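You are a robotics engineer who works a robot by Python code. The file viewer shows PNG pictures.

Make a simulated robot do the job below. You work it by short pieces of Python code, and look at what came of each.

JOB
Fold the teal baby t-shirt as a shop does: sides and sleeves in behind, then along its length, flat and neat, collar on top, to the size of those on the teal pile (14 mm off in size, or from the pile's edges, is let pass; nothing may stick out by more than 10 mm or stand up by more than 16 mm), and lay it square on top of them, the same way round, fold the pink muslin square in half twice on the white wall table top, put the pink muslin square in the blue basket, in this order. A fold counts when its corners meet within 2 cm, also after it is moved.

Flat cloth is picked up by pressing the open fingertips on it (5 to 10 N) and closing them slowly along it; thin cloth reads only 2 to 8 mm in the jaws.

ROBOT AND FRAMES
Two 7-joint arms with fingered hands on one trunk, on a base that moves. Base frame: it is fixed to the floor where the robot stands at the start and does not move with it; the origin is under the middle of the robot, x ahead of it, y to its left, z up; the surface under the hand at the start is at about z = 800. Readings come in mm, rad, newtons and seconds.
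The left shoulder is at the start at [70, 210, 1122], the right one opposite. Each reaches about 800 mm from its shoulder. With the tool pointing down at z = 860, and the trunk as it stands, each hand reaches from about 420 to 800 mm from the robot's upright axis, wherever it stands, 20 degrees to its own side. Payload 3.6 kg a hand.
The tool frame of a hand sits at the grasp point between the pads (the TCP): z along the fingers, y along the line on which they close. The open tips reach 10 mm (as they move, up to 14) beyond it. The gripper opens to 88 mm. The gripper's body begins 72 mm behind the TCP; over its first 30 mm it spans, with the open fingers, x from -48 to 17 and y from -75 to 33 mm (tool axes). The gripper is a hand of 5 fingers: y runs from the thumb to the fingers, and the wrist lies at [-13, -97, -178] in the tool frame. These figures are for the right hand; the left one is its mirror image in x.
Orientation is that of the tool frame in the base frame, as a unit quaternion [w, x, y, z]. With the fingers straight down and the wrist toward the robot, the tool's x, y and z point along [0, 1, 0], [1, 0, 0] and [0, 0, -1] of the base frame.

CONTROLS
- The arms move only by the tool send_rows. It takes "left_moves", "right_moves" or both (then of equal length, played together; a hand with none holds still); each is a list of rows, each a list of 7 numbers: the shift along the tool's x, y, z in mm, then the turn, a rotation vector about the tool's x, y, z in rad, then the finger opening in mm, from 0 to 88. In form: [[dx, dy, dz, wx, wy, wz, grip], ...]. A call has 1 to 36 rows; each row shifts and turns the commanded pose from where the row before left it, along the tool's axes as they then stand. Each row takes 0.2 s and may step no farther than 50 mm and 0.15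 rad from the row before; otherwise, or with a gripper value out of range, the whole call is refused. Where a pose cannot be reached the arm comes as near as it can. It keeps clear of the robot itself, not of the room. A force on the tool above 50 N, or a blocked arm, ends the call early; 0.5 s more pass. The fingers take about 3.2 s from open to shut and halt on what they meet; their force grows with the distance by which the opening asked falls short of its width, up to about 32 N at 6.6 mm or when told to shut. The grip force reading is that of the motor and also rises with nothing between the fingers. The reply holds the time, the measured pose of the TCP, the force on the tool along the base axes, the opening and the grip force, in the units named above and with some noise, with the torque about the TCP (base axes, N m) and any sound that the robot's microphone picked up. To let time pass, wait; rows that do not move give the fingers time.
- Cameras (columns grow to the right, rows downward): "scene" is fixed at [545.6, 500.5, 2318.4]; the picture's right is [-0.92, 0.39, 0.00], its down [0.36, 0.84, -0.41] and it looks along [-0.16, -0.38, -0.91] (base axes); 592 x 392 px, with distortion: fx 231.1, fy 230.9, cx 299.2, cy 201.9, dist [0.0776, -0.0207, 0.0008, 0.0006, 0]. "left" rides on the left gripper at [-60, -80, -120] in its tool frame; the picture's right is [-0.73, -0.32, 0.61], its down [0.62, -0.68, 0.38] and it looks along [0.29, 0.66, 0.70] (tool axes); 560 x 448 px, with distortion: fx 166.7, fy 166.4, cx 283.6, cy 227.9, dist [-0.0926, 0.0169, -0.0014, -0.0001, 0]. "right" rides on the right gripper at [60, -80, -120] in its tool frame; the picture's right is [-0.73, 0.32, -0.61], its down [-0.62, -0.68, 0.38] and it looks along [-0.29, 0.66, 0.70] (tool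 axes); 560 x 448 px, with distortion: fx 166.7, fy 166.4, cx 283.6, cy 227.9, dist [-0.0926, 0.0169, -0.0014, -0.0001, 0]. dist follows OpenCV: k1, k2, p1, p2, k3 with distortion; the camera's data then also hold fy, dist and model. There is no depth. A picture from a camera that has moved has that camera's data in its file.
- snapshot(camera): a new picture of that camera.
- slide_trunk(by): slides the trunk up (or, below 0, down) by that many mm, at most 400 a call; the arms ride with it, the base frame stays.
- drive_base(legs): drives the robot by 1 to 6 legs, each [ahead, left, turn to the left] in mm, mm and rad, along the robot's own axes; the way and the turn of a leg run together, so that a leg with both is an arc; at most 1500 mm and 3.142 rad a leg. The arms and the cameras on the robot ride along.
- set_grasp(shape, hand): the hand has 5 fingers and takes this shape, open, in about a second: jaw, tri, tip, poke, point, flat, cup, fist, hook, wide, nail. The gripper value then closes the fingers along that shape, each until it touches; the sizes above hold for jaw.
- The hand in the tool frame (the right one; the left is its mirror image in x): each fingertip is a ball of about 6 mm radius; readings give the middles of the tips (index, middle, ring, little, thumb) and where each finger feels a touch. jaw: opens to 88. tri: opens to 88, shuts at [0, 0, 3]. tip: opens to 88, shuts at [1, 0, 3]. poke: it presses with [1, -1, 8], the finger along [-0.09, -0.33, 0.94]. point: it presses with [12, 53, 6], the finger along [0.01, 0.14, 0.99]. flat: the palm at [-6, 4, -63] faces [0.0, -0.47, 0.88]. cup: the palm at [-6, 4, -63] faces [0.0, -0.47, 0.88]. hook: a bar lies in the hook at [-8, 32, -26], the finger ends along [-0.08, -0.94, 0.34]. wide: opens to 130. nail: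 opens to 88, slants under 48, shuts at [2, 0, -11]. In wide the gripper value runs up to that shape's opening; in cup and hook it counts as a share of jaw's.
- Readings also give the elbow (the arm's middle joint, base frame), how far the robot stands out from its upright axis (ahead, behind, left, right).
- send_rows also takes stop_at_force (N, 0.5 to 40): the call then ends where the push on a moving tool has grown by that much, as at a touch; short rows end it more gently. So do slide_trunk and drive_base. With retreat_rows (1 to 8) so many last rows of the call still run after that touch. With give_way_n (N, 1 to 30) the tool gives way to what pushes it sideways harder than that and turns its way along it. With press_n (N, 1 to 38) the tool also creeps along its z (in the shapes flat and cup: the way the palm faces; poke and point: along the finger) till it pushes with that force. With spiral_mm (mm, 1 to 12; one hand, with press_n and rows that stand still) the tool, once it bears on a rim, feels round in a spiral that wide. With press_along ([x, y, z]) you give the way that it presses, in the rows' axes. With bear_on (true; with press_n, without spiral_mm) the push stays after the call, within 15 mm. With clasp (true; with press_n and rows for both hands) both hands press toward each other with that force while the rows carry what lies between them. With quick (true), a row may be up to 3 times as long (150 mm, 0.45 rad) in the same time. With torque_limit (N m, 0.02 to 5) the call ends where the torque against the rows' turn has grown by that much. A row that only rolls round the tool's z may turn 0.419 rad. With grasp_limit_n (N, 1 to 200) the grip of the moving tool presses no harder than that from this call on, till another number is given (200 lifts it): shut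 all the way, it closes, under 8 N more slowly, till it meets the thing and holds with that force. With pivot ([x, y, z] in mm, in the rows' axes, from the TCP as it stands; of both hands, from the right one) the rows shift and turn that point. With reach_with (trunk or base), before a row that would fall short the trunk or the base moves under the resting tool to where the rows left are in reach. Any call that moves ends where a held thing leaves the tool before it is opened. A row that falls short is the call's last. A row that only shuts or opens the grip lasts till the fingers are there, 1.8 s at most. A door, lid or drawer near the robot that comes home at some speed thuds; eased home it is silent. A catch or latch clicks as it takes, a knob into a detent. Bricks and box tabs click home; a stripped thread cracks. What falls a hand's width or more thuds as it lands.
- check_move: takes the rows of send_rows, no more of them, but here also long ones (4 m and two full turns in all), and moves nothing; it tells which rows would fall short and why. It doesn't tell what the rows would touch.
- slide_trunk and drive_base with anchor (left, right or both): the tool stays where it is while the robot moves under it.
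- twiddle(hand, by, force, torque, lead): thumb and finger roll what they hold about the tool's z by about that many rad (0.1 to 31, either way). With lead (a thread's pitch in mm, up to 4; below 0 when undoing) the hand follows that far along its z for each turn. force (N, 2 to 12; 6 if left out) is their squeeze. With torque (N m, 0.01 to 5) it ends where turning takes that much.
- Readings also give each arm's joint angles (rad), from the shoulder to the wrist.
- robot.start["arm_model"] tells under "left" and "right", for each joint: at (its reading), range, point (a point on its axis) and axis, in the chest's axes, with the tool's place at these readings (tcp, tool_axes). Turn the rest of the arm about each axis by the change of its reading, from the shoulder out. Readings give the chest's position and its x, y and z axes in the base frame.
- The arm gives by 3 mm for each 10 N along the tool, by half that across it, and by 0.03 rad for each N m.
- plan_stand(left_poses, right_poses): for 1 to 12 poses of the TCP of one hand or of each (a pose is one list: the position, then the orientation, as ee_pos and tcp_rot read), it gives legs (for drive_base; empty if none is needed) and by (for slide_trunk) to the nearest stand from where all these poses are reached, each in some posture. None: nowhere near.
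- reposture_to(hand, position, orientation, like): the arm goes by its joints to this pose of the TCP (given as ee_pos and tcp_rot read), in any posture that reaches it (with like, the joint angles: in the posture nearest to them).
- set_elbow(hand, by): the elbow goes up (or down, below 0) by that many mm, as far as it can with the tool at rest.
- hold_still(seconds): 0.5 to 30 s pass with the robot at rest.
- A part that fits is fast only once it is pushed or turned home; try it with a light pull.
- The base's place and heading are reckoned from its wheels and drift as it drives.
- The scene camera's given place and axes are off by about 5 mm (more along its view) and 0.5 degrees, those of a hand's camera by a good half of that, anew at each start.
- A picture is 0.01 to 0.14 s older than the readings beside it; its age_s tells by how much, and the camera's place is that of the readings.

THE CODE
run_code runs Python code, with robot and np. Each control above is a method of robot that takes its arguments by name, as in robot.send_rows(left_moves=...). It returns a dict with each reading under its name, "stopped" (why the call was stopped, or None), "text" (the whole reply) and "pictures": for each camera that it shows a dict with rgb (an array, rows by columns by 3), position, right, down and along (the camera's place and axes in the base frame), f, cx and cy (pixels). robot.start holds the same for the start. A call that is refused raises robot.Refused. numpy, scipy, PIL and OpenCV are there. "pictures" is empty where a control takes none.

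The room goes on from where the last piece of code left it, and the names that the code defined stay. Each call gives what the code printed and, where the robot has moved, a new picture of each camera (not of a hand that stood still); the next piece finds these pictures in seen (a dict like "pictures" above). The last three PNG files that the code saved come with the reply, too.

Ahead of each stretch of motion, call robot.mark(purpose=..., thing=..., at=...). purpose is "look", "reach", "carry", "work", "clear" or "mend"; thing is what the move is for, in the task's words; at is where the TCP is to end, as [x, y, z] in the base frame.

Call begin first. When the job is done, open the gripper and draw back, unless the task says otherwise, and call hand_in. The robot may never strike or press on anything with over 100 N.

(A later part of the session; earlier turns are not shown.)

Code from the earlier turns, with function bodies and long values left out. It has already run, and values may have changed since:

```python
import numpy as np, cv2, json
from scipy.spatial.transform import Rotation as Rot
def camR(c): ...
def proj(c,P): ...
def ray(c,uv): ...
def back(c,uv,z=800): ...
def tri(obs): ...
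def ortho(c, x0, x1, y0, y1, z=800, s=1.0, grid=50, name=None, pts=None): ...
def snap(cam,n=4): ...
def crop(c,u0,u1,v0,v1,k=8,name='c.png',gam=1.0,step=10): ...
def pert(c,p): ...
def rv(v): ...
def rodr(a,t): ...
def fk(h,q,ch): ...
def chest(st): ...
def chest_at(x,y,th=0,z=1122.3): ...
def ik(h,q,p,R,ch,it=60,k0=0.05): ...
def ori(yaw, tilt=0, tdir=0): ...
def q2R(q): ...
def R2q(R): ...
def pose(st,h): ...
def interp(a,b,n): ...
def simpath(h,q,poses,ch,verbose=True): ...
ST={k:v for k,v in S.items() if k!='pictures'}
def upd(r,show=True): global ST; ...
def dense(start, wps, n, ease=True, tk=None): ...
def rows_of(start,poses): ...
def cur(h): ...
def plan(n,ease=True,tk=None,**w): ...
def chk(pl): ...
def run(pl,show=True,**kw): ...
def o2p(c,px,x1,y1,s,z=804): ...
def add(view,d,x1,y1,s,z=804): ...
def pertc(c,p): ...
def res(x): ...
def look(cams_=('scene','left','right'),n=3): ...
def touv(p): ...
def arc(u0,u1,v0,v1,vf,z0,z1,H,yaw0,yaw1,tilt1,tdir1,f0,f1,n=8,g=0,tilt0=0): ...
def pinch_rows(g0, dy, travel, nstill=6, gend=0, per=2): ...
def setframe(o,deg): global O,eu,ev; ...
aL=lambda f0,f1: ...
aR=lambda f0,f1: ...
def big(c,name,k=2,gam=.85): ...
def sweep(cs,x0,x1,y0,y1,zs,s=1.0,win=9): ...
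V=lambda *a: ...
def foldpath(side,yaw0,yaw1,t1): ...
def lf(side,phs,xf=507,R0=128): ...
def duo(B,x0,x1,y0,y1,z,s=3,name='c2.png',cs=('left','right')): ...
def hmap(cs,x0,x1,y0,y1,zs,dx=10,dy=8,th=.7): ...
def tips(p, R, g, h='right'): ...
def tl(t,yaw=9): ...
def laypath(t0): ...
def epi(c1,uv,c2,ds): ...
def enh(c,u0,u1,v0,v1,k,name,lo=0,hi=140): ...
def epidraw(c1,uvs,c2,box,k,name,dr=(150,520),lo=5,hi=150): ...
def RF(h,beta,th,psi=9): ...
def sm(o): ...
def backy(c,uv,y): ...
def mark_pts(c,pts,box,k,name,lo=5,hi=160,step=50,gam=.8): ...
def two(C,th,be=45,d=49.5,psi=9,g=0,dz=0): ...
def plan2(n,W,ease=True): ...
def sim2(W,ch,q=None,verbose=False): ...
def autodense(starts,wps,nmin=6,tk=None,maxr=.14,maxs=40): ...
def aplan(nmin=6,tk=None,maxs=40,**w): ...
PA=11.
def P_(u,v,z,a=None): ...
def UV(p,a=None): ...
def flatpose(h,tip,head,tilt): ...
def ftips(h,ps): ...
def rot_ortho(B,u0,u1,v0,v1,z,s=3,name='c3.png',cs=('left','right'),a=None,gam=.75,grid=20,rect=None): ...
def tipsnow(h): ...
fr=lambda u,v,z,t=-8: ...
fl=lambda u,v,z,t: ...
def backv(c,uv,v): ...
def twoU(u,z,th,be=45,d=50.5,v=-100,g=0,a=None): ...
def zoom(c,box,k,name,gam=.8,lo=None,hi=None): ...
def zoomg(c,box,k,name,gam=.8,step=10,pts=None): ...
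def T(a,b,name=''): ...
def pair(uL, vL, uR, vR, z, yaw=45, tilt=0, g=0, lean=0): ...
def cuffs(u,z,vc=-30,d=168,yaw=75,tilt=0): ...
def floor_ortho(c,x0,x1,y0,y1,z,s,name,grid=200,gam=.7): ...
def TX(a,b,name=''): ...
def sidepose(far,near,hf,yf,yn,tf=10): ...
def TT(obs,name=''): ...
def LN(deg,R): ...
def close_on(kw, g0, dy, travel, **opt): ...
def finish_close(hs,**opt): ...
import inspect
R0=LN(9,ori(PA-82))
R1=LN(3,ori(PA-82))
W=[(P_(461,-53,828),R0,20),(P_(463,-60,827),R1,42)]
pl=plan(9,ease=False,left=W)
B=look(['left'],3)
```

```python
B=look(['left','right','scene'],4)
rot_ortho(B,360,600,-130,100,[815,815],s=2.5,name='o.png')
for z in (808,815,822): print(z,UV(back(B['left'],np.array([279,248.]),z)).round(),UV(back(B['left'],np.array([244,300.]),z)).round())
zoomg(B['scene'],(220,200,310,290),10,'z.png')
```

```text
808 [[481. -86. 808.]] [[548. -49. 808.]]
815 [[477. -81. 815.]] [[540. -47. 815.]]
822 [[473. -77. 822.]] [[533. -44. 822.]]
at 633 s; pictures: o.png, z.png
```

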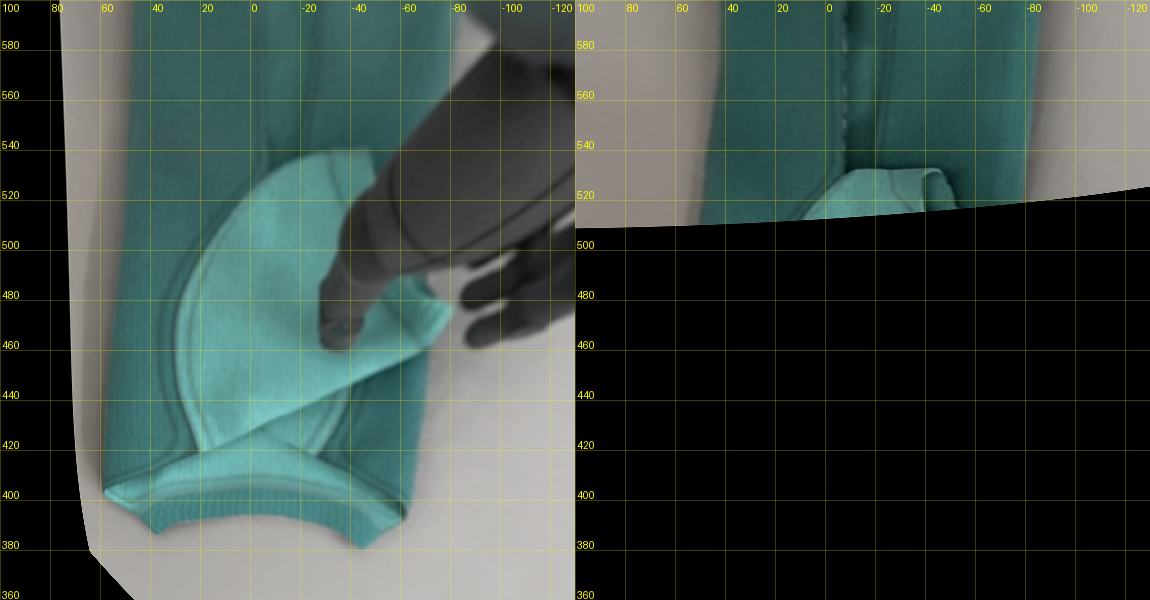

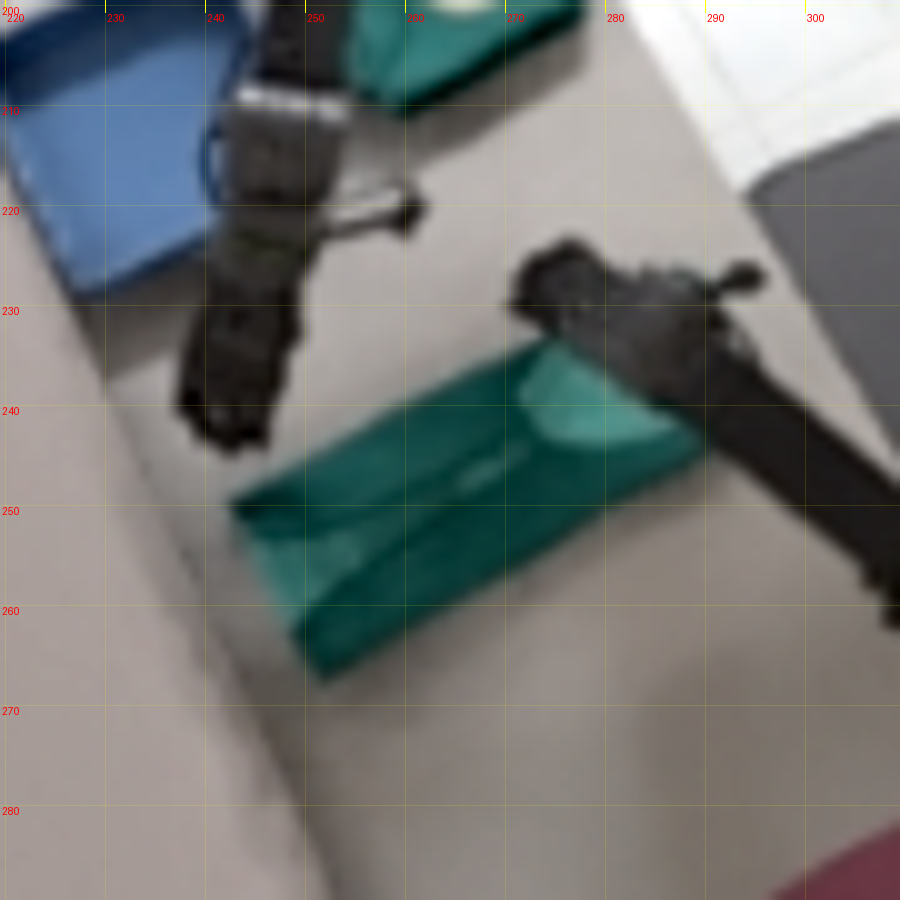

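```python
Rd=LN(0,ori(PA-88))
for yaw in (-88,-80,-72):
    Rd=LN(-0.5,ori(PA+yaw))
    W=[(P_(445,-35,848),Rd,70),(P_(427,-8,836),Rd,88),(P_(427,-8,815),Rd,88),(P_(383,-6,813),Rd,88),(P_(383,-6,860),Rd,88)]
    print(yaw,UV(tips(*W[2],'left')).round(0).tolist())
    o=simpath('left',np.array(ST['left_joint angles']),[w[:2] for w in W],chest(ST))
```

```text
-88 [[424.0, -58.0, 812.0], [437.0, -58.0, 812.0], [451.0, -58.0, 815.0], [464.0, -59.0, 826.0], [425.0, 43.0, 813.0]]
left [444.  51. 848.] err 0.0 q [0.32, 0.74, -0.84, 2.19, -2.19, 1.14, 2.79] marg 0.21 elbow [265. 386. 991.]
left [421.  74. 836.] err 0.0 q [0.2, 0.82, -0.78, 2.24, -2.19, 1.09, 2.74] marg 0.26 elbow [235. 405. 998.]
left [421.  74. 815.] err 0.0 q [0.14, 0.78, -0.76, 2.18, -2.21, 1.07, 2.68] marg 0.32 elbow [224. 398. 988.]
left [377.  67. 813.] err 0.0 q [-0.02, 0.78, -0.72, 2.29, -2.34, 1.08, 2.71] marg 0.22 elbow [187. 396. 981.]
left [377.  67. 860.] err 0.0 q [0.01, 0.77, -0.65, 2.42, -2.29, 1.22, 2.78] marg 0.09 elbow [197. 397. 983.]
-80 [[431.0, -58.0, 812.0], [444.0, -56.0, 812.0], [458.0, -54.0, 815.0], [471.0, -53.0, 826.0], [418.0, 42.0, 813.0]]
left [444.  51. 848.] err 0.0 q [0.23, 0.7, -0.76, 2.23, -2.32, 1.17, 2.91] marg 0.09 elbow [247. 378. 977.]
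left [421.  74. 836.] err 0.0 q [0.07, 0.75, -0.66, 2.28, -2.32, 1.14, 2.84] marg 0.16 elbow [209. 391. 979.]
left [421.  74. 815.] err 0.0 q [-0.0, 0.69, -0.62, 2.22, -2.35, 1.13, 2.75] marg 0.25 elbow [193. 378. 967.]
left [377.  67. 813.] err 0.0 q [-0.18, 0.65, -0.56, 2.33, -2.46, 1.15, 2.74] marg 0.19 elbow [148. 370. 961.]
left [377.  67. 860.] err 0.0 q [-0.14, 0.64, -0.51, 2.46, -2.43, 1.31, 2.81] marg 0.06 elbow [159. 368. 959.]
-72 [[438.0, -57.0, 812.0], [451.0, -53.0, 812.0], [464.0, -50.0, 815.0], [477.0, -46.0, 826.0], [411.0, 40.0, 813.0]]
left [444.  51. 848.] err 0.0 q [0.06, 0.57, -0.6, 2.26, -2.47, 1.28, 2.94] marg 0.06 elbow [211. 346. 948.]
left [421.  74. 836.] err 0.0 q [-0.1, 0.59, -0.49, 2.31, -2.47, 1.25, 2.85] marg 0.15 elbow [170. 355. 951.]
left [421.  74. 815.] err 0.0 q [-0.15, 0.53, -0.46, 2.26, -2.49, 1.22, 2.76] marg 0.19 elbow [155. 340. 943.]
left [377.  67. 813.] err 0.0 q [-0.33, 0.48, -0.42, 2.35, -2.59, 1.23, 2.71] marg 0.16 elbow [106. 327. 943.]
left [377.  67. 860.] err 0.1 q [-0.27, 0.48, -0.4, 2.49, -2.57, 1.39, 2.79] marg 0.02 elbow [121. 327. 940.]
at 633 s; pictures: none, as the robot has not moved
```

```python
Rd=LN(-0.5,ori(PA-88))
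W=[(P_(455,-48,845),LN(1,ori(PA-85)),55),(P_(432,-16,843),Rd,80),(P_(425,-8,826),Rd,88)]
pl=aplan(10,left=W); chk(pl)
robot.mark(purpose='reach',thing='teal baby t-shirt (shoulders, to draw it away from the wall)',at=P_(425,-8,814).round().tolist())
run(pl)
B=look(['left','right'],3); big(B['left'],'l.png'); print(tipsnow('left'))
rot_ortho(B,360,600,-130,100,[810,810],s=2.5,name='o.png')
```

```text
left_moves max step 15.7 rot 0.029
every row is in reach
left fingertips at the last pose, as now bent (base frame): [[420.0, 46.0, 823.0], [435.0, 49.0, 823.0], [447.0, 52.0, 826.0], [460.0, 54.0, 836.0], [412.0, 101.0, 823.0]]
t 635.1 stopped None
  left [418.9, 73.2, 825.8] F [0.4, -0.4, 1.4] open 86.4 ff 0.1 elbow [240.0, 412.0, 1006.0]
  right [677.3, 23.7, 889.6] F [-0.7, -0.5, 0.5] open 25.2 ff 0.0 elbow [441.0, -310.0, 1094.0]
  err left [ 0.2 -0.  -0.2] deg 0.2
[[422.0, -58.0, 824.2], [435.8, -57.4, 823.9], [450.3, -57.2, 825.9], [462.9, -53.2, 842.6], [423.4, 41.9, 824.8]]
at 635 s; pictures: scene, left, l.png, o.png
```

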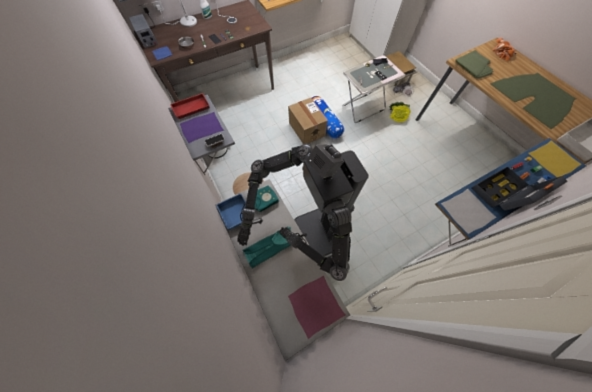

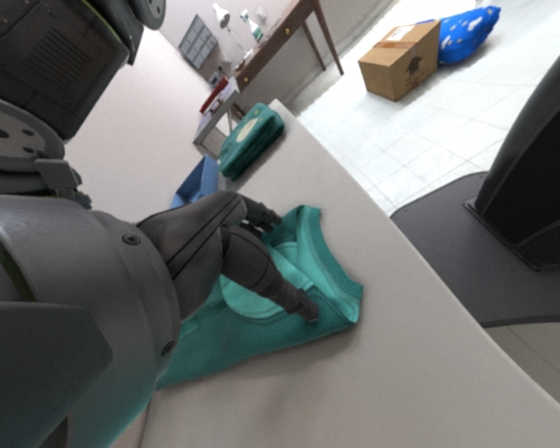

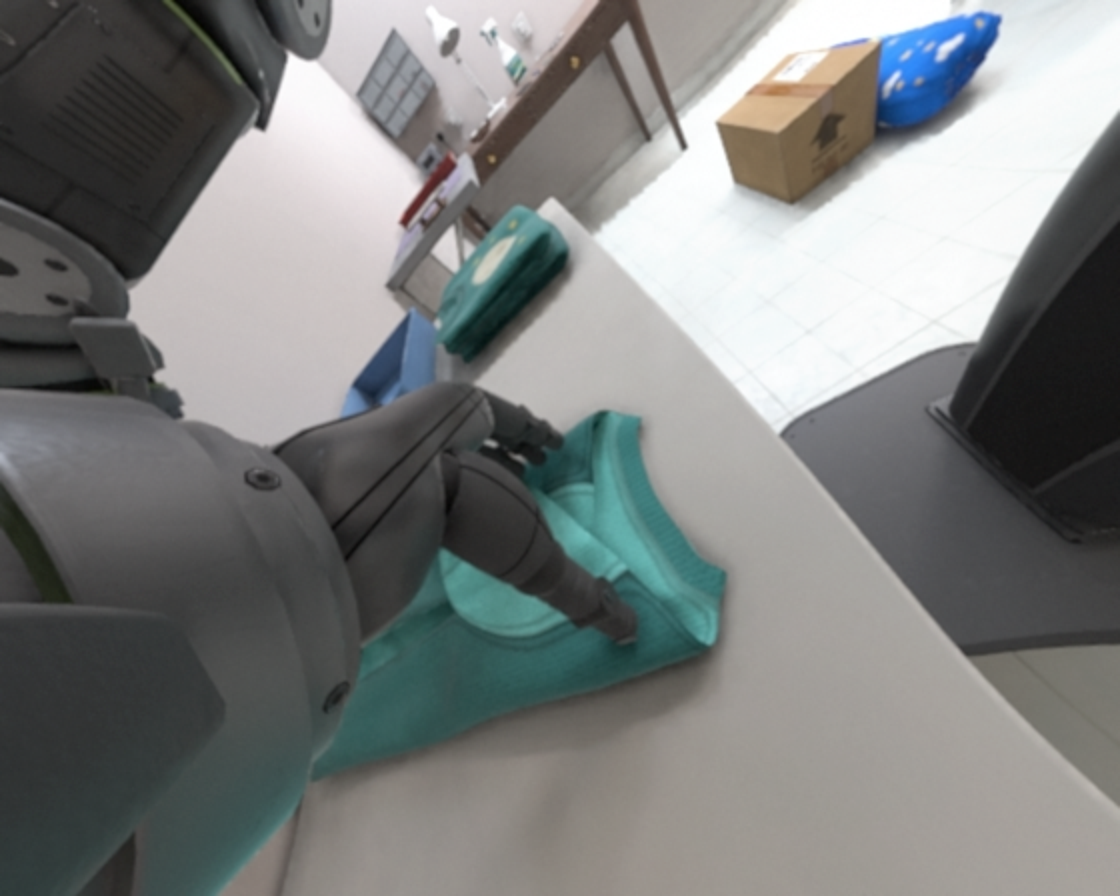

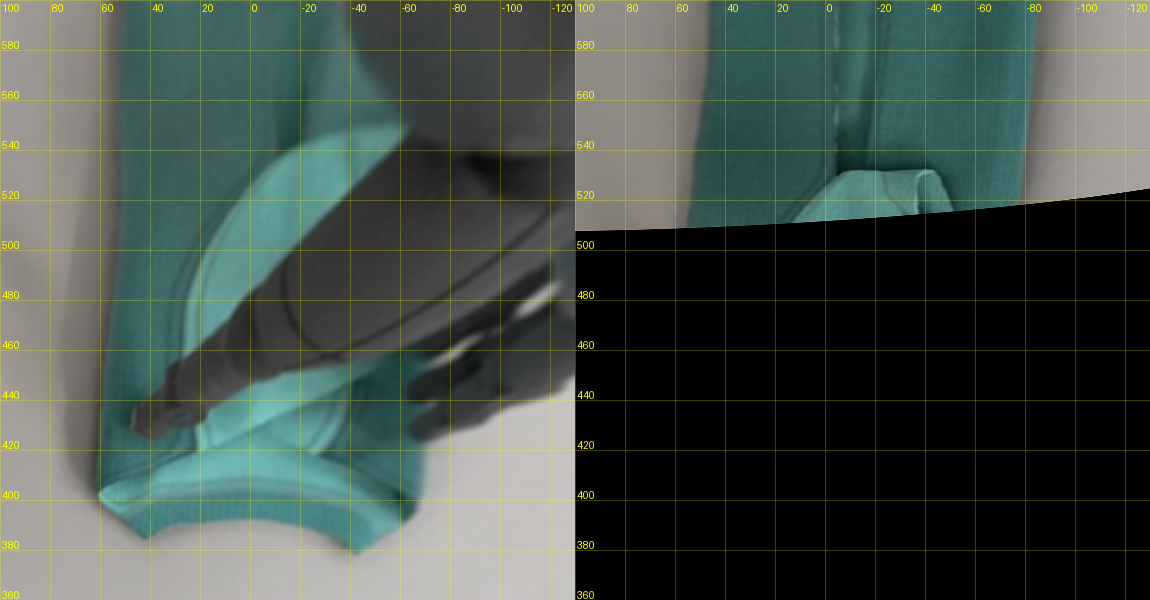

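```python
robot.mark(purpose='work',thing='teal baby t-shirt (draw it away from the wall)',at=P_(381,-5,812).round().tolist())
R=cur('left')[1]
dn=R.T@V(0,0,-5.5); 
r=robot.send_rows(left_moves=[[*dn,0,0,0,88]]*2); upd(r,False)
d=R.T@(P_(-44,2.5,0))
w=np.array([.5,1,1.3,1.5,1.5,1.3,1,.5]); w/=w.sum()
rows=[[0,0,0,0,0,0,88]]*4+[[*(d*x),0,0,0,88] for x in w]
r=robot.send_rows(left_moves=rows,press_n=5); upd(r)
print(UV(cur('left')[0]),tipsnow('left'))
B=look(['left','right'],3); big(B['left'],'l.png')
rot_ortho(B,320,760,-130,100,[808,808],s=2,name='o.png')
```

```text
t 639.0 stopped None
  left [375.3, 67.0, 811.8] F [1.7, 0.1, 4.9] open 78.5 ff 0.0 elbow [210.0, 416.0, 1002.0]
  right [677.3, 23.6, 889.6] F [-0.8, -0.3, 0.6] open 25.2 ff 0.0 elbow [441.0, -310.0, 1094.0]
[381.2  -5.8 811.8] [[377.9, -54.9, 810.2], [391.8, -55.2, 810.2], [406.3, -55.0, 812.2], [418.9, -50.8, 828.9], [378.6, 43.7, 810.0]]
at 640 s; pictures: scene, left, l.png, o.png
```

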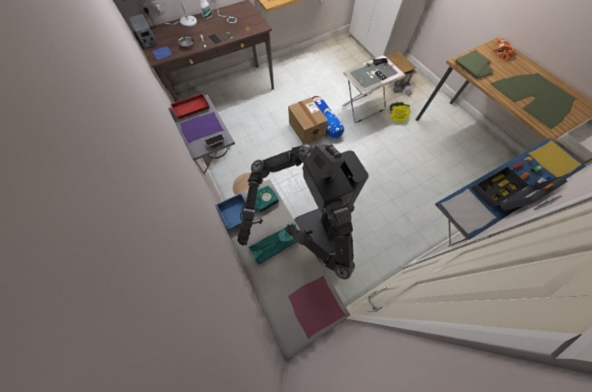

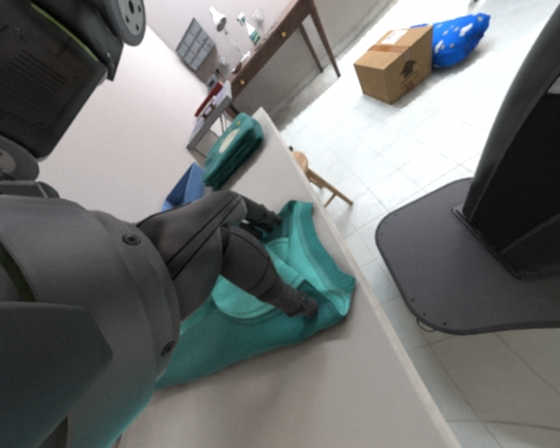

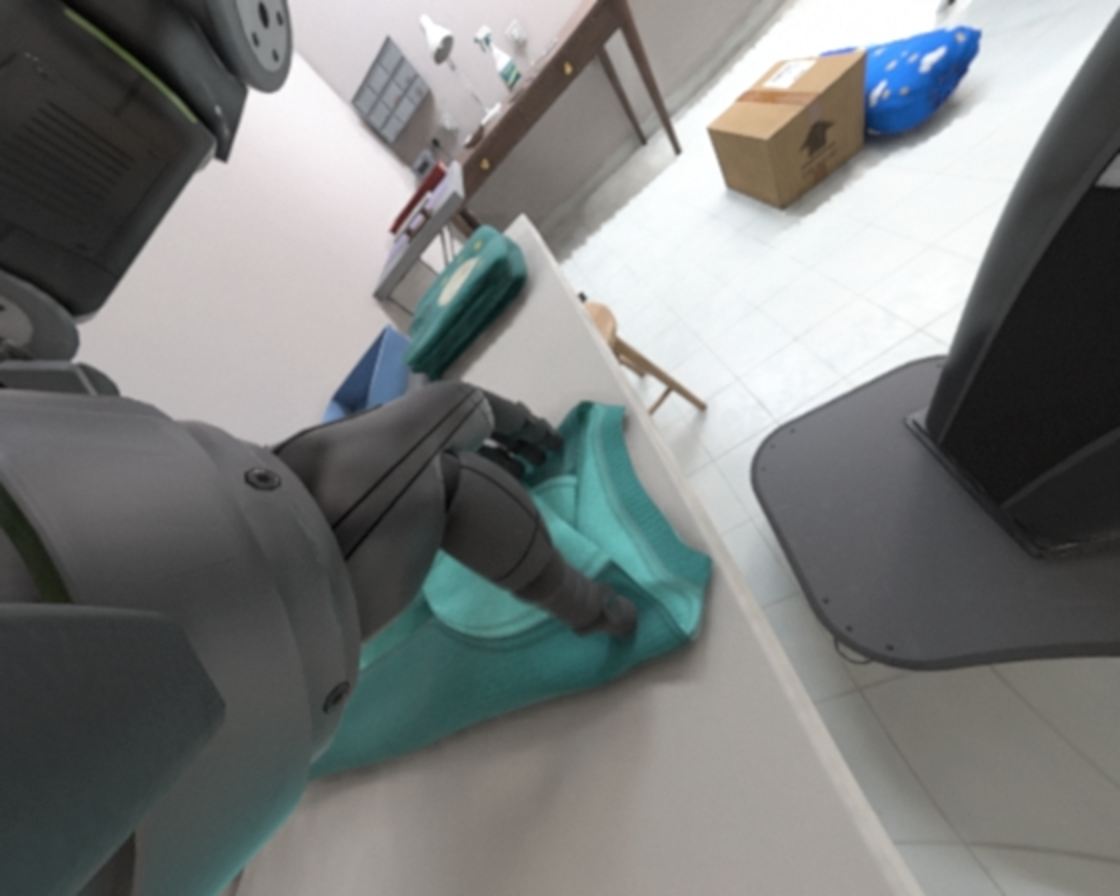

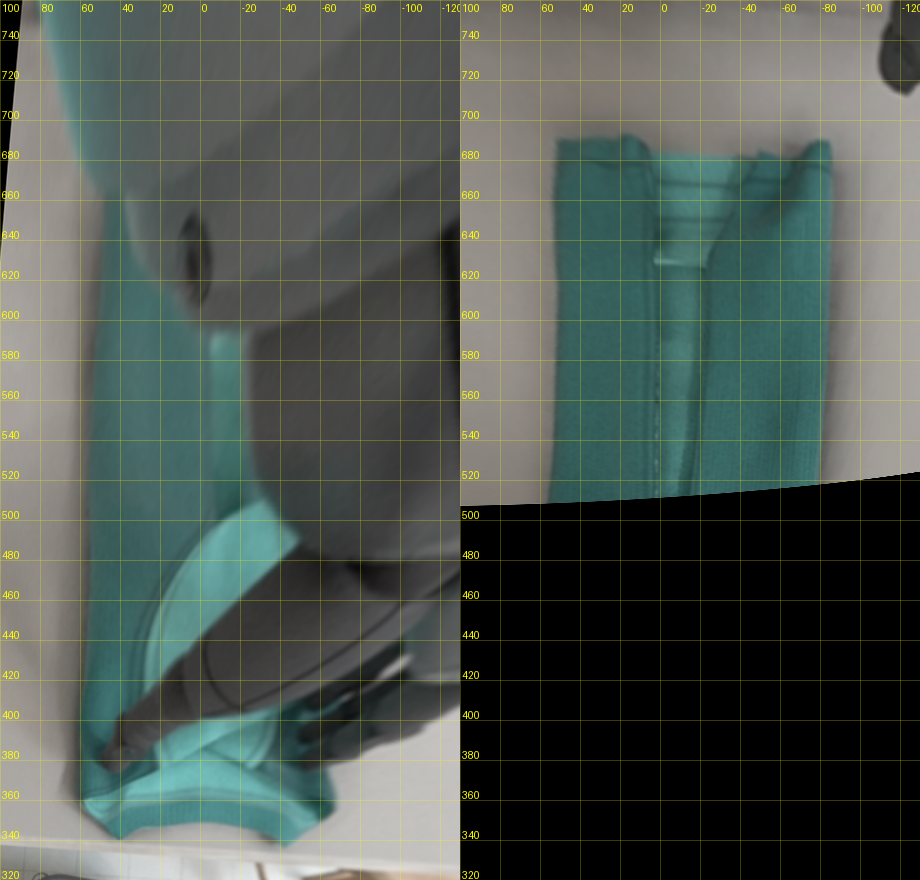

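```python
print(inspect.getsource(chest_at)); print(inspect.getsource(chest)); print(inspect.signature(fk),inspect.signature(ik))
print(ST['robot x, y, heading'],ST['chest position'],ST['right_joint angles'],ST['trunk travel left (down, up)'])
def foldW(yaw,tilt0=0,tilt1=0):
    return [pair(672,36,668,-70,870,yaw,tilt0,24),pair(675,36,671,-70,813,yaw,tilt0,24),pair(640,36,636,-70,870,yaw,0,0),pair(520,41,516,-65,915,yaw,0,0),pair(410,45,406,-61,880,yaw,tilt1,0),pair(363,47,358,-59,826,yaw,tilt1,0),pair(363,47,358,-59,870,yaw,tilt1,0)]
qn={'left':np.array([1.2,0.8,-1.6,1.8,0.9,-0.7,0.4]),'right':np.array(ST['right_joint angles'])}
for bx in (-60,-20,20,60,99):
    for cz in (1217,1283,1323):
        ch=chest_at(bx,-15,0.006,cz); W=foldW(28)
        q0={h:ik(h,qn[h],*W[0][h][:2],ch,it=100)[0] for h in qn}
        o=sim2(W,ch,q0); print(bx,cz,'L',sm(o['left']),'| R',sm(o['right']))
```

```text
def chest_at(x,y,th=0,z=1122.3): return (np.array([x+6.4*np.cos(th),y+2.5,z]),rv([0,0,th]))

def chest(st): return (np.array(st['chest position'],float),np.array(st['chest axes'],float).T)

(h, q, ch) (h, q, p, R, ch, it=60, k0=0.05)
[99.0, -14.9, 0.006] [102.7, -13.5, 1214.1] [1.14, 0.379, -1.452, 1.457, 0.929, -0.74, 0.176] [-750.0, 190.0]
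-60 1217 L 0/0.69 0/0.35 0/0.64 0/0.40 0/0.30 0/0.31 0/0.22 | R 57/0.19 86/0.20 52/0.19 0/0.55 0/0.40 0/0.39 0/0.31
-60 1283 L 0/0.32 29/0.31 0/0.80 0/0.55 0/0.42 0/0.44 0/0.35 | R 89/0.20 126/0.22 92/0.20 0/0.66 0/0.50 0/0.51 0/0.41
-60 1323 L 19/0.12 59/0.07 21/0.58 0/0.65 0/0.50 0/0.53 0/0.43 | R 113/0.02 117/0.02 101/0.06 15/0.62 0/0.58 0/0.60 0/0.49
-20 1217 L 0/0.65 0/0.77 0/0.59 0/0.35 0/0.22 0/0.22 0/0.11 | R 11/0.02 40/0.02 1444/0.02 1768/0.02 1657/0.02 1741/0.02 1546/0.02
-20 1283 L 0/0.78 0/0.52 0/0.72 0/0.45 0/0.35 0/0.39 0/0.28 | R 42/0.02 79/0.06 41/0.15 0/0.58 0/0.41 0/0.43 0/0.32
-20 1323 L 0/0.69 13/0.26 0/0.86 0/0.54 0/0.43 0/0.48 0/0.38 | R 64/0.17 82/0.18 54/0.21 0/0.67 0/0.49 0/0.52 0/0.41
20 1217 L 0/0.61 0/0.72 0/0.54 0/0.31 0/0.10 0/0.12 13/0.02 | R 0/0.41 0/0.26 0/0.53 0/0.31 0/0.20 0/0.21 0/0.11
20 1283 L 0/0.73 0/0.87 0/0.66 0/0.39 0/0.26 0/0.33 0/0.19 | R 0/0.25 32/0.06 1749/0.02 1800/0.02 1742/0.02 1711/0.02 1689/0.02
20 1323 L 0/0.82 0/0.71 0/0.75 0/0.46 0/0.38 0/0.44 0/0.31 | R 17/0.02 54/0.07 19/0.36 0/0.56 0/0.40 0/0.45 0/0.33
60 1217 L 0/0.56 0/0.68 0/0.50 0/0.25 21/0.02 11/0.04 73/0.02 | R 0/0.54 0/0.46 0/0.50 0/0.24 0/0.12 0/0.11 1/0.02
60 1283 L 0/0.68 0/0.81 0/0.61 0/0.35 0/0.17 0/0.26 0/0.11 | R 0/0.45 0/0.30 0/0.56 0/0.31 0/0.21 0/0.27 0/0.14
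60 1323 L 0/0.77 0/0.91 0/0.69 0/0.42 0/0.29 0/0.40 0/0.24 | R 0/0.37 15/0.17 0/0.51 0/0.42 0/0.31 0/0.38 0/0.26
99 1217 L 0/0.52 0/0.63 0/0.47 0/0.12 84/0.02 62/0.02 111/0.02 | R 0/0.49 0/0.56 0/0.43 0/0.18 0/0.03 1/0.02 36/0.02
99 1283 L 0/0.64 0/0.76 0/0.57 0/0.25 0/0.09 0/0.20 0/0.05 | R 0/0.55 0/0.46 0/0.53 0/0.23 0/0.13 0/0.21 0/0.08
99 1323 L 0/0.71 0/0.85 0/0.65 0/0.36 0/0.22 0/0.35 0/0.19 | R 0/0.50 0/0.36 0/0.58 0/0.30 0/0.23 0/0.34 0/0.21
at 640 s; pictures: none, as the robot has not moved
```

```python
ch=chest_at(99,-15,0.006,1319)
qL=np.array(ST['left_joint angles']); print(qL)
for tgt in [(P_(640,45,900),ori(PA-28)),(P_(560,60,920),ori(PA-28))]:
    q1=ik('left',qn['left'],*tgt,ch,it=100)[0]; print(q1.round(2))
    for t in np.linspace(0,1,11):
        o=fk('left',qL+(q1-qL)*t,ch); print(round(t,1),UV(o[0]).round(),'elbow',np.round(o[2][3]) if len(o)>2 else '')
```

```text
[ 0.1  0.9 -0.9  2.3 -2.4  1.   2.8]
[ 0.8  0.8 -1.4  1.7  0.5 -0.8  0.9]
0.0 [384.  -5. 918.] elbow [ 213.  417. 1108.]
0.1 [376. -41. 937.] elbow [ 228.  416. 1110.]
0.2 [383. -71. 964.] elbow [ 242.  415. 1113.]
0.3 [408. -93. 989.] elbow [ 256.  414. 1118.]
0.4 [ 448. -105. 1008.] elbow [ 270.  413. 1123.]
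0.5 [ 498. -106. 1015.] elbow [ 284.  412. 1130.]
0.6 [ 551.  -94. 1008.] elbow [ 297.  412. 1137.]
0.7 [598. -70. 987.] elbow [ 309.  411. 1145.]
0.8 [631. -36. 957.] elbow [ 321.  410. 1155.]
0.9 [645.   4. 926.] elbow [ 333.  410. 1165.]
1.0 [640.  45. 900.] elbow [ 343.  409. 1176.]
[ 0.8  1.  -1.4  2.1  0.4 -0.9  1.1]
0.0 [384.  -5. 918.] elbow [ 213.  417. 1108.]
0.1 [370. -41. 945.] elbow [ 225.  419. 1113.]
0.2 [370. -70. 977.] elbow [ 237.  422. 1119.]
0.3 [ 385.  -89. 1009.] elbow [ 247.  425. 1126.]
0.4 [ 416. -100. 1033.] elbow [ 258.  427. 1134.]
0.5 [ 457.  -99. 1044.] elbow [ 267.  430. 1142.]
0.6 [ 501.  -88. 1039.] elbow [ 276.  432. 1150.]
0.7 [ 540.  -64. 1018.] elbow [ 284.  435. 1159.]
0.8 [566. -30. 986.] elbow [ 291.  438. 1169.]
0.9 [573.  13. 951.] elbow [ 297.  440. 1178.]
1.0 [560.  60. 920.] elbow [ 303.  443. 1188.]
at 640 s; pictures: none, as the robot has not moved
```

```python
robot.mark(purpose='clear',thing='teal baby t-shirt',at=P_(381,-6,917).round().tolist())
r=robot.slide_trunk(by=105); upd(r)
B=look(['left','right','scene'],4); big(B['left'],'l.png'); big(B['right'],'r.png')
rot_ortho(B,320,720,-130,100,[808,808],s=2.3,name='o.png')
```

```text
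t 641.9 stopped None
  left [374.6, 66.9, 914.4] F [0.4, 0.1, 0.6] open 86.4 ff 0.0 elbow [210.0, 415.0, 1107.0]
  right [677.1, 23.3, 993.7] F [0.0, 0.2, 0.2] open 25.2 ff 0.0 elbow [441.0, -310.0, 1199.0]
at 642 s; pictures: scene, right, left, l.png, r.png, o.png
```

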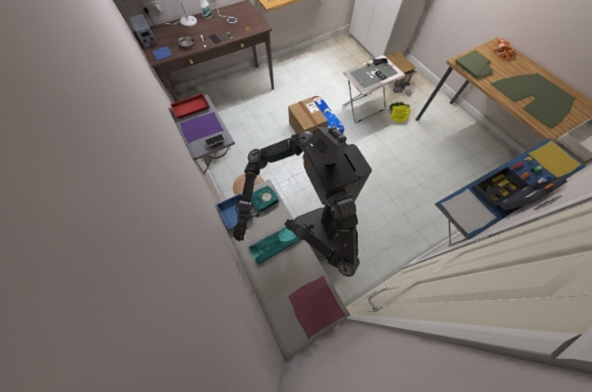

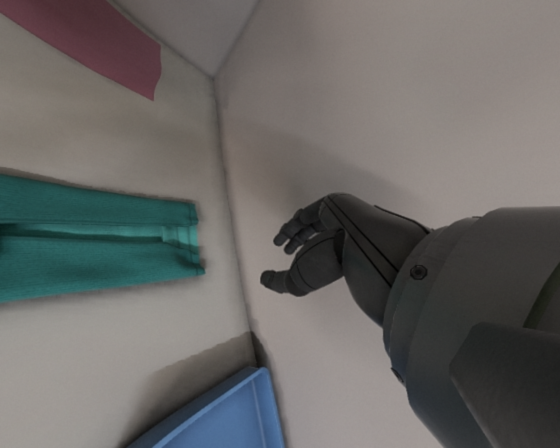

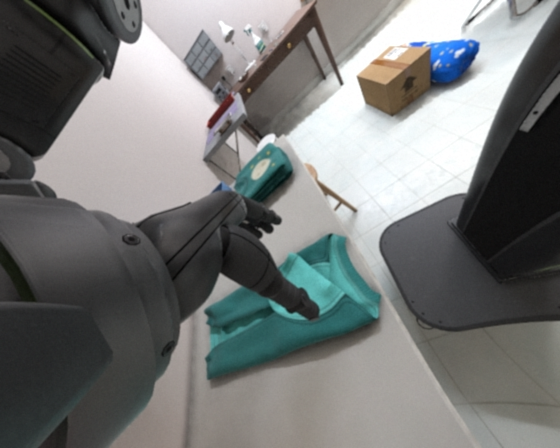

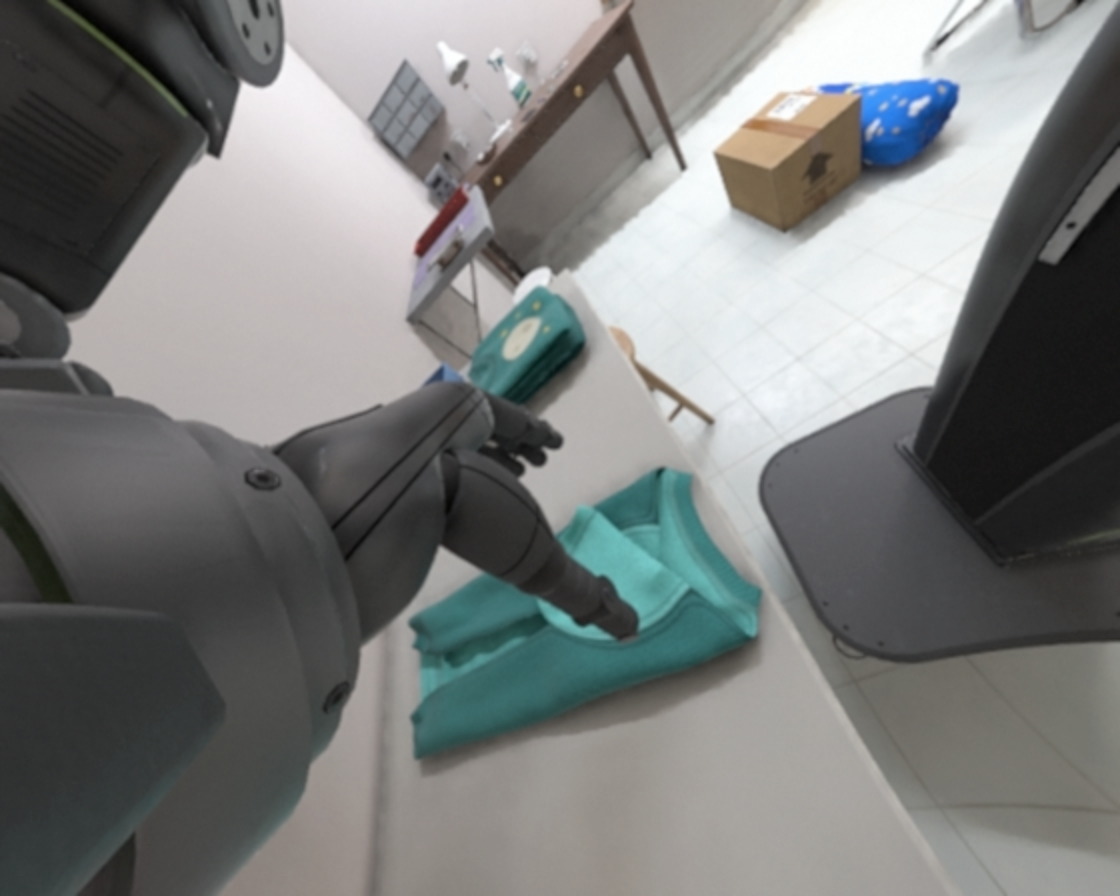

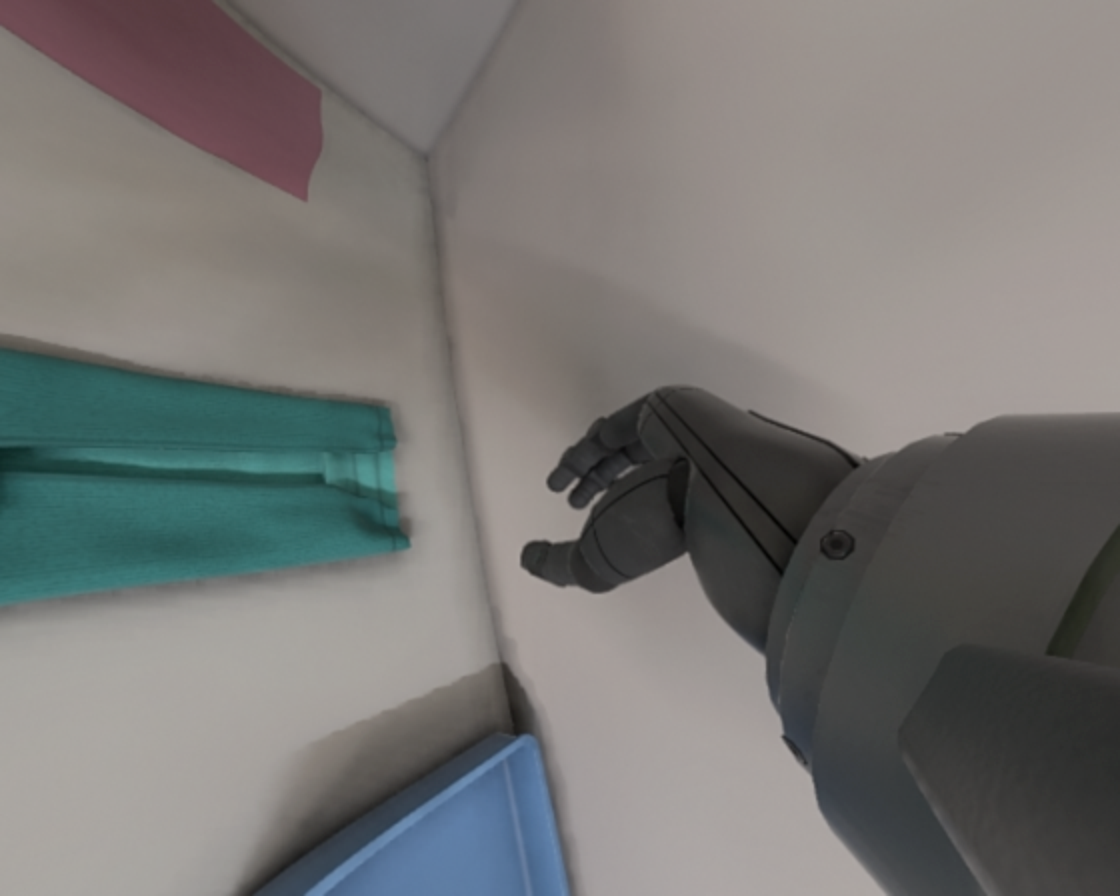

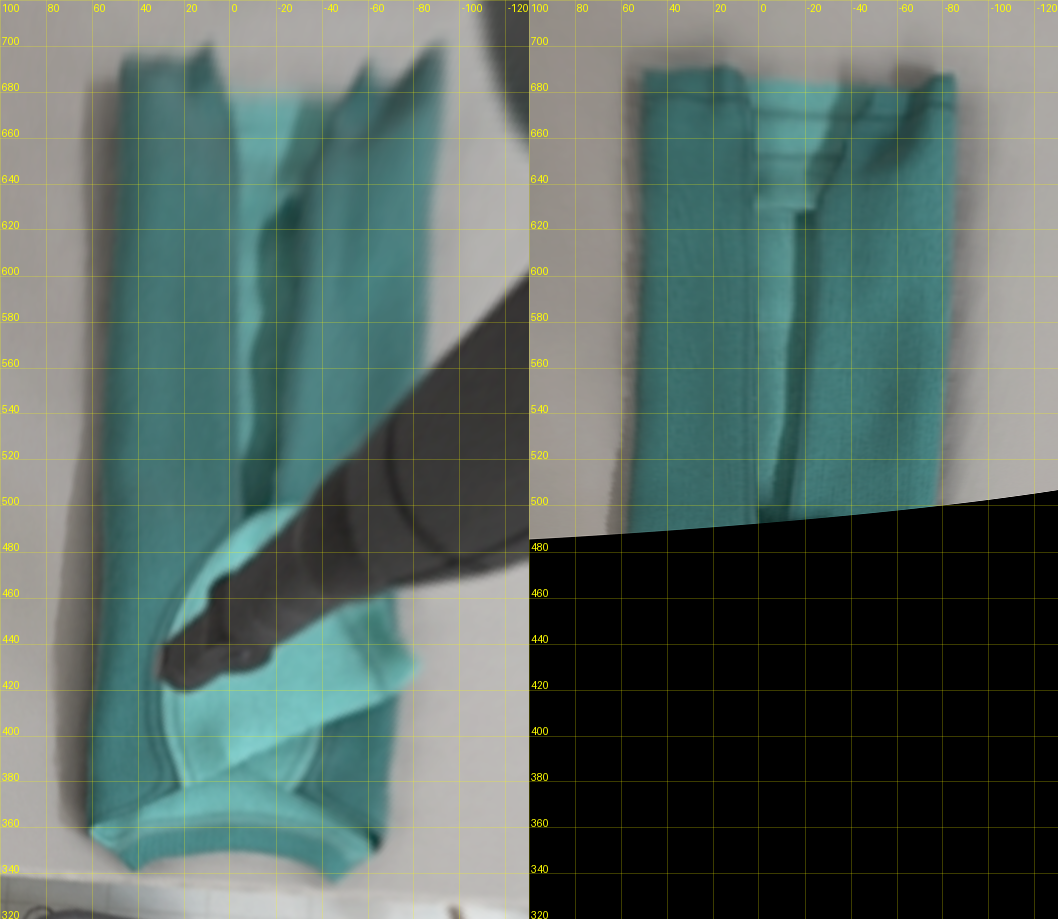

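```python
zoomg(B['left'],(195,295,265,390),10,'z1.png',gam=.7); zoomg(B['right'],(150,195,215,285),10,'z2.png',gam=.7)
L,Rr=B['left'],B['right']
TT([(L,(208,378)),(Rr,(194,204))],'Lcorner');TT([(L,(205.5,358.5)),(Rr,(198,220.5))],'Linner');TT([(L,(206.5,323)),(Rr,(200,263))],'Rinner');TT([(L,(204,311)),(Rr,(205,272))],'Rcorner')
```

```text
Lcorner [687.  47. 811.] [[-0.3, 0.5], [-0.3, 0.4]]
Linner [689.  12. 813.] [[-0.1, 0.1], [-0.0, 0.1]]
Rinner [686. -62. 806.] [[1.3, -2.1], [1.4, -2.5]]
Rcorner [685. -83. 816.] [[0.1, -0.2], [0.1, -0.2]]
at 642 s; pictures: z1.png, z2.png
```

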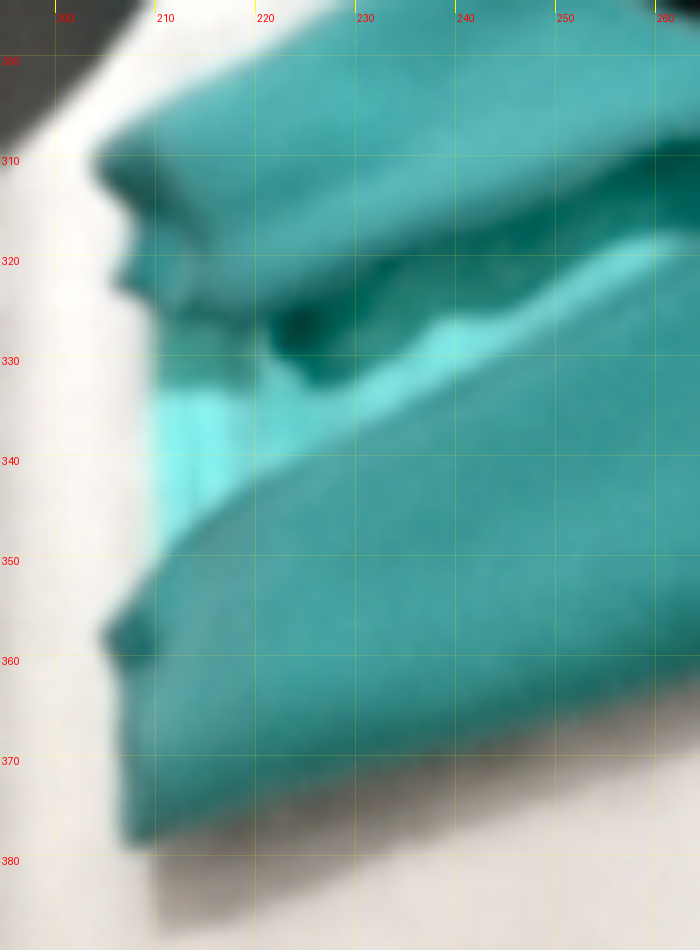

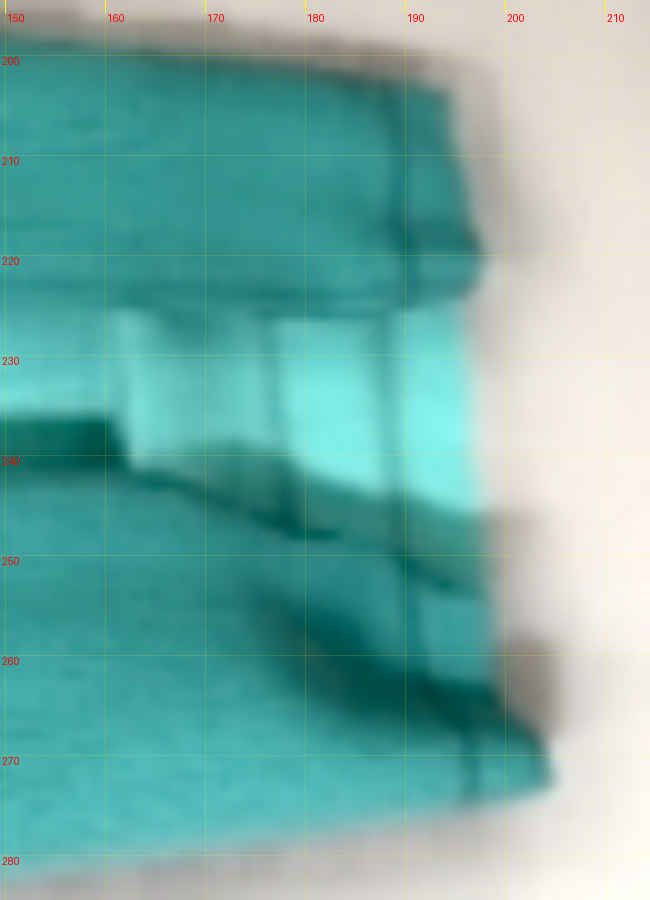

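```python
YW=28
def RP(h,yw=YW,tl=3):
    y=PA-2.5+(yw if h=='right' else -yw); return ori(y,tl,y+180)
for h,v in (('left',29),('right',-62)): print(h,UV(tips(P_(678,v,811),RP(h),24,h)).round(1).tolist())
ch=chest(ST); qL=np.array(ST['left_joint angles'])
tg=(P_(600,70,900),RP('left'))
q1=ik('left',qn['left'],*tg,ch,it=100)[0]; print(q1)
for t in np.linspace(0,1,6): print(UV(fk('left',qL+(q1-qL)*t,ch)[0]).round())
robot.mark(purpose='reach',thing='hem of the teal baby t-shirt',at=P_(678,29,813).round().tolist())
qq=Rot.from_matrix(tg[1]).as_quat(); 
try:
    r=robot.reposture_to(hand='left',position=tg[0].tolist(),orientation=[qq[3],*qq[:3]],like=q1.tolist()); upd(r); print(ST['left_joint angles'])
except robot.Refused as e: print(e)
```

```text
left [[691.0, 16.1, 806.6], [697.7, 27.4, 806.7], [705.7, 38.8, 809.3], [713.8, 49.3, 820.5], [661.6, 38.7, 810.4]]
right [[692.1, -50.3, 806.6], [697.8, -62.1, 806.7], [704.8, -74.2, 809.3], [711.9, -85.3, 820.5], [660.8, -70.2, 810.4]]
[ 0.8  1.  -1.4  1.9  0.6 -0.8  0.9]
[379.  -7. 915.]
[372. -68. 964.]
[ 430.  -98. 1011.]
[ 528.  -83. 1009.]
[601. -19. 957.]
[600.  70. 900.]
t 645.3 stopped None
  left [575.9, 183.1, 899.9] F [0.2, -0.1, 1.1] open 86.0 ff 0.1 elbow [315.0, 432.0, 1185.0]
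  right [677.3, 23.8, 994.2] F [0.2, 0.1, 0.0] open 25.2 ff 0.0 elbow [441.0, -311.0, 1199.0]
[0.799, 0.96, -1.388, 1.868, 0.555, -0.82, 0.846]
at 645 s; pictures: scene, left
```

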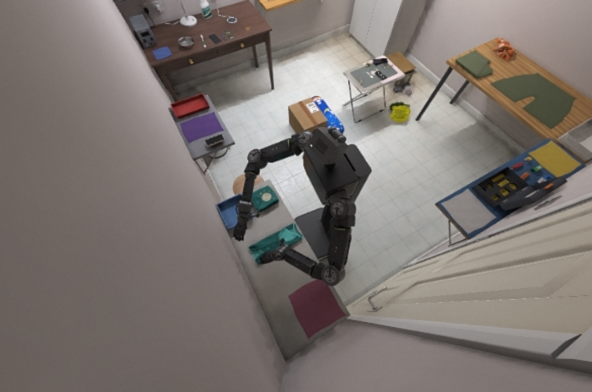

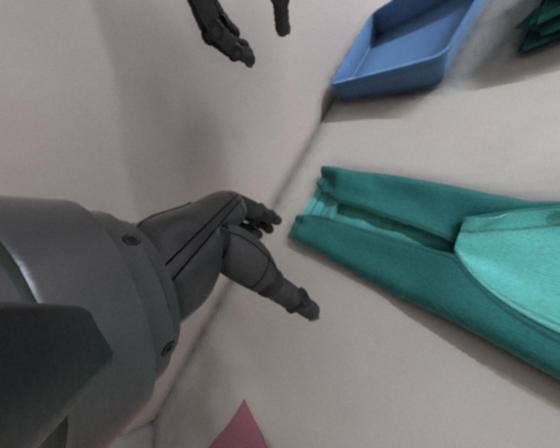

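```python
WL=[(P_(655,45,875),RP('left'),40),(P_(680,29,832),RP('left'),24)]
WR=[(P_(676,-78,900),RP('right'),24),(P_(679,-62,832),RP('right'),24)]
pl=aplan(13,tk=[0,1.3,2],left=WL,right=WR); chk(pl)
run(pl)
B=look(['left','right'],4); 
zoomg(B['left'],(220,170,400,320),6,'z1.png',gam=.7); zoomg(B['right'],(160,170,340,320),6,'z2.png',gam=.7)
rot_ortho(B,560,740,-130,100,[808,808],s=2.5,name='o.png')
print(tipsnow('left'),tipsnow('right'))
```

```text
left_moves max step 14.9 rot 0.000
right_moves max step 22.3 rot 0.083
every row is in reach
left fingertips at the last pose, as now bent (base frame): [[707.0, 137.0, 828.0], [711.0, 150.0, 826.0], [717.0, 163.0, 830.0], [720.0, 176.0, 846.0], [615.0, 175.0, 834.0]]
right fingertips at the last pose, as now bent (base frame): [[692.0, 85.0, 828.0], [700.0, 74.0, 829.0], [709.0, 63.0, 832.0], [718.0, 54.0, 841.0], [663.0, 58.0, 831.0]]
t 649.1 stopped None
  left [662.2, 158.4, 831.8] F [0.3, -0.2, 1.3] open 23.8 ff 0.1 elbow [369.0, 354.0, 1146.0]
  right [679.1, 70.2, 832.8] F [-0.4, 0.5, 0.8] open 22.8 ff 0.1 elbow [415.0, -170.0, 1140.0]
  err left [ 0.2  0.2 -0.2] deg 0.1
  err right [0.7 1.5 0.8] deg 0.1
[[692.9, 15.9, 827.0], [700.0, 28.4, 827.7], [708.0, 39.9, 830.0], [716.1, 49.6, 840.4], [664.3, 37.7, 831.3]] [[693.9, -48.3, 828.7], [700.4, -61.8, 828.7], [706.3, -73.4, 832.0], [713.4, -84.0, 841.9], [662.7, -68.5, 830.8]]
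at 649 s; pictures: scene, right, left, z1.png, z2.png, o.png
```

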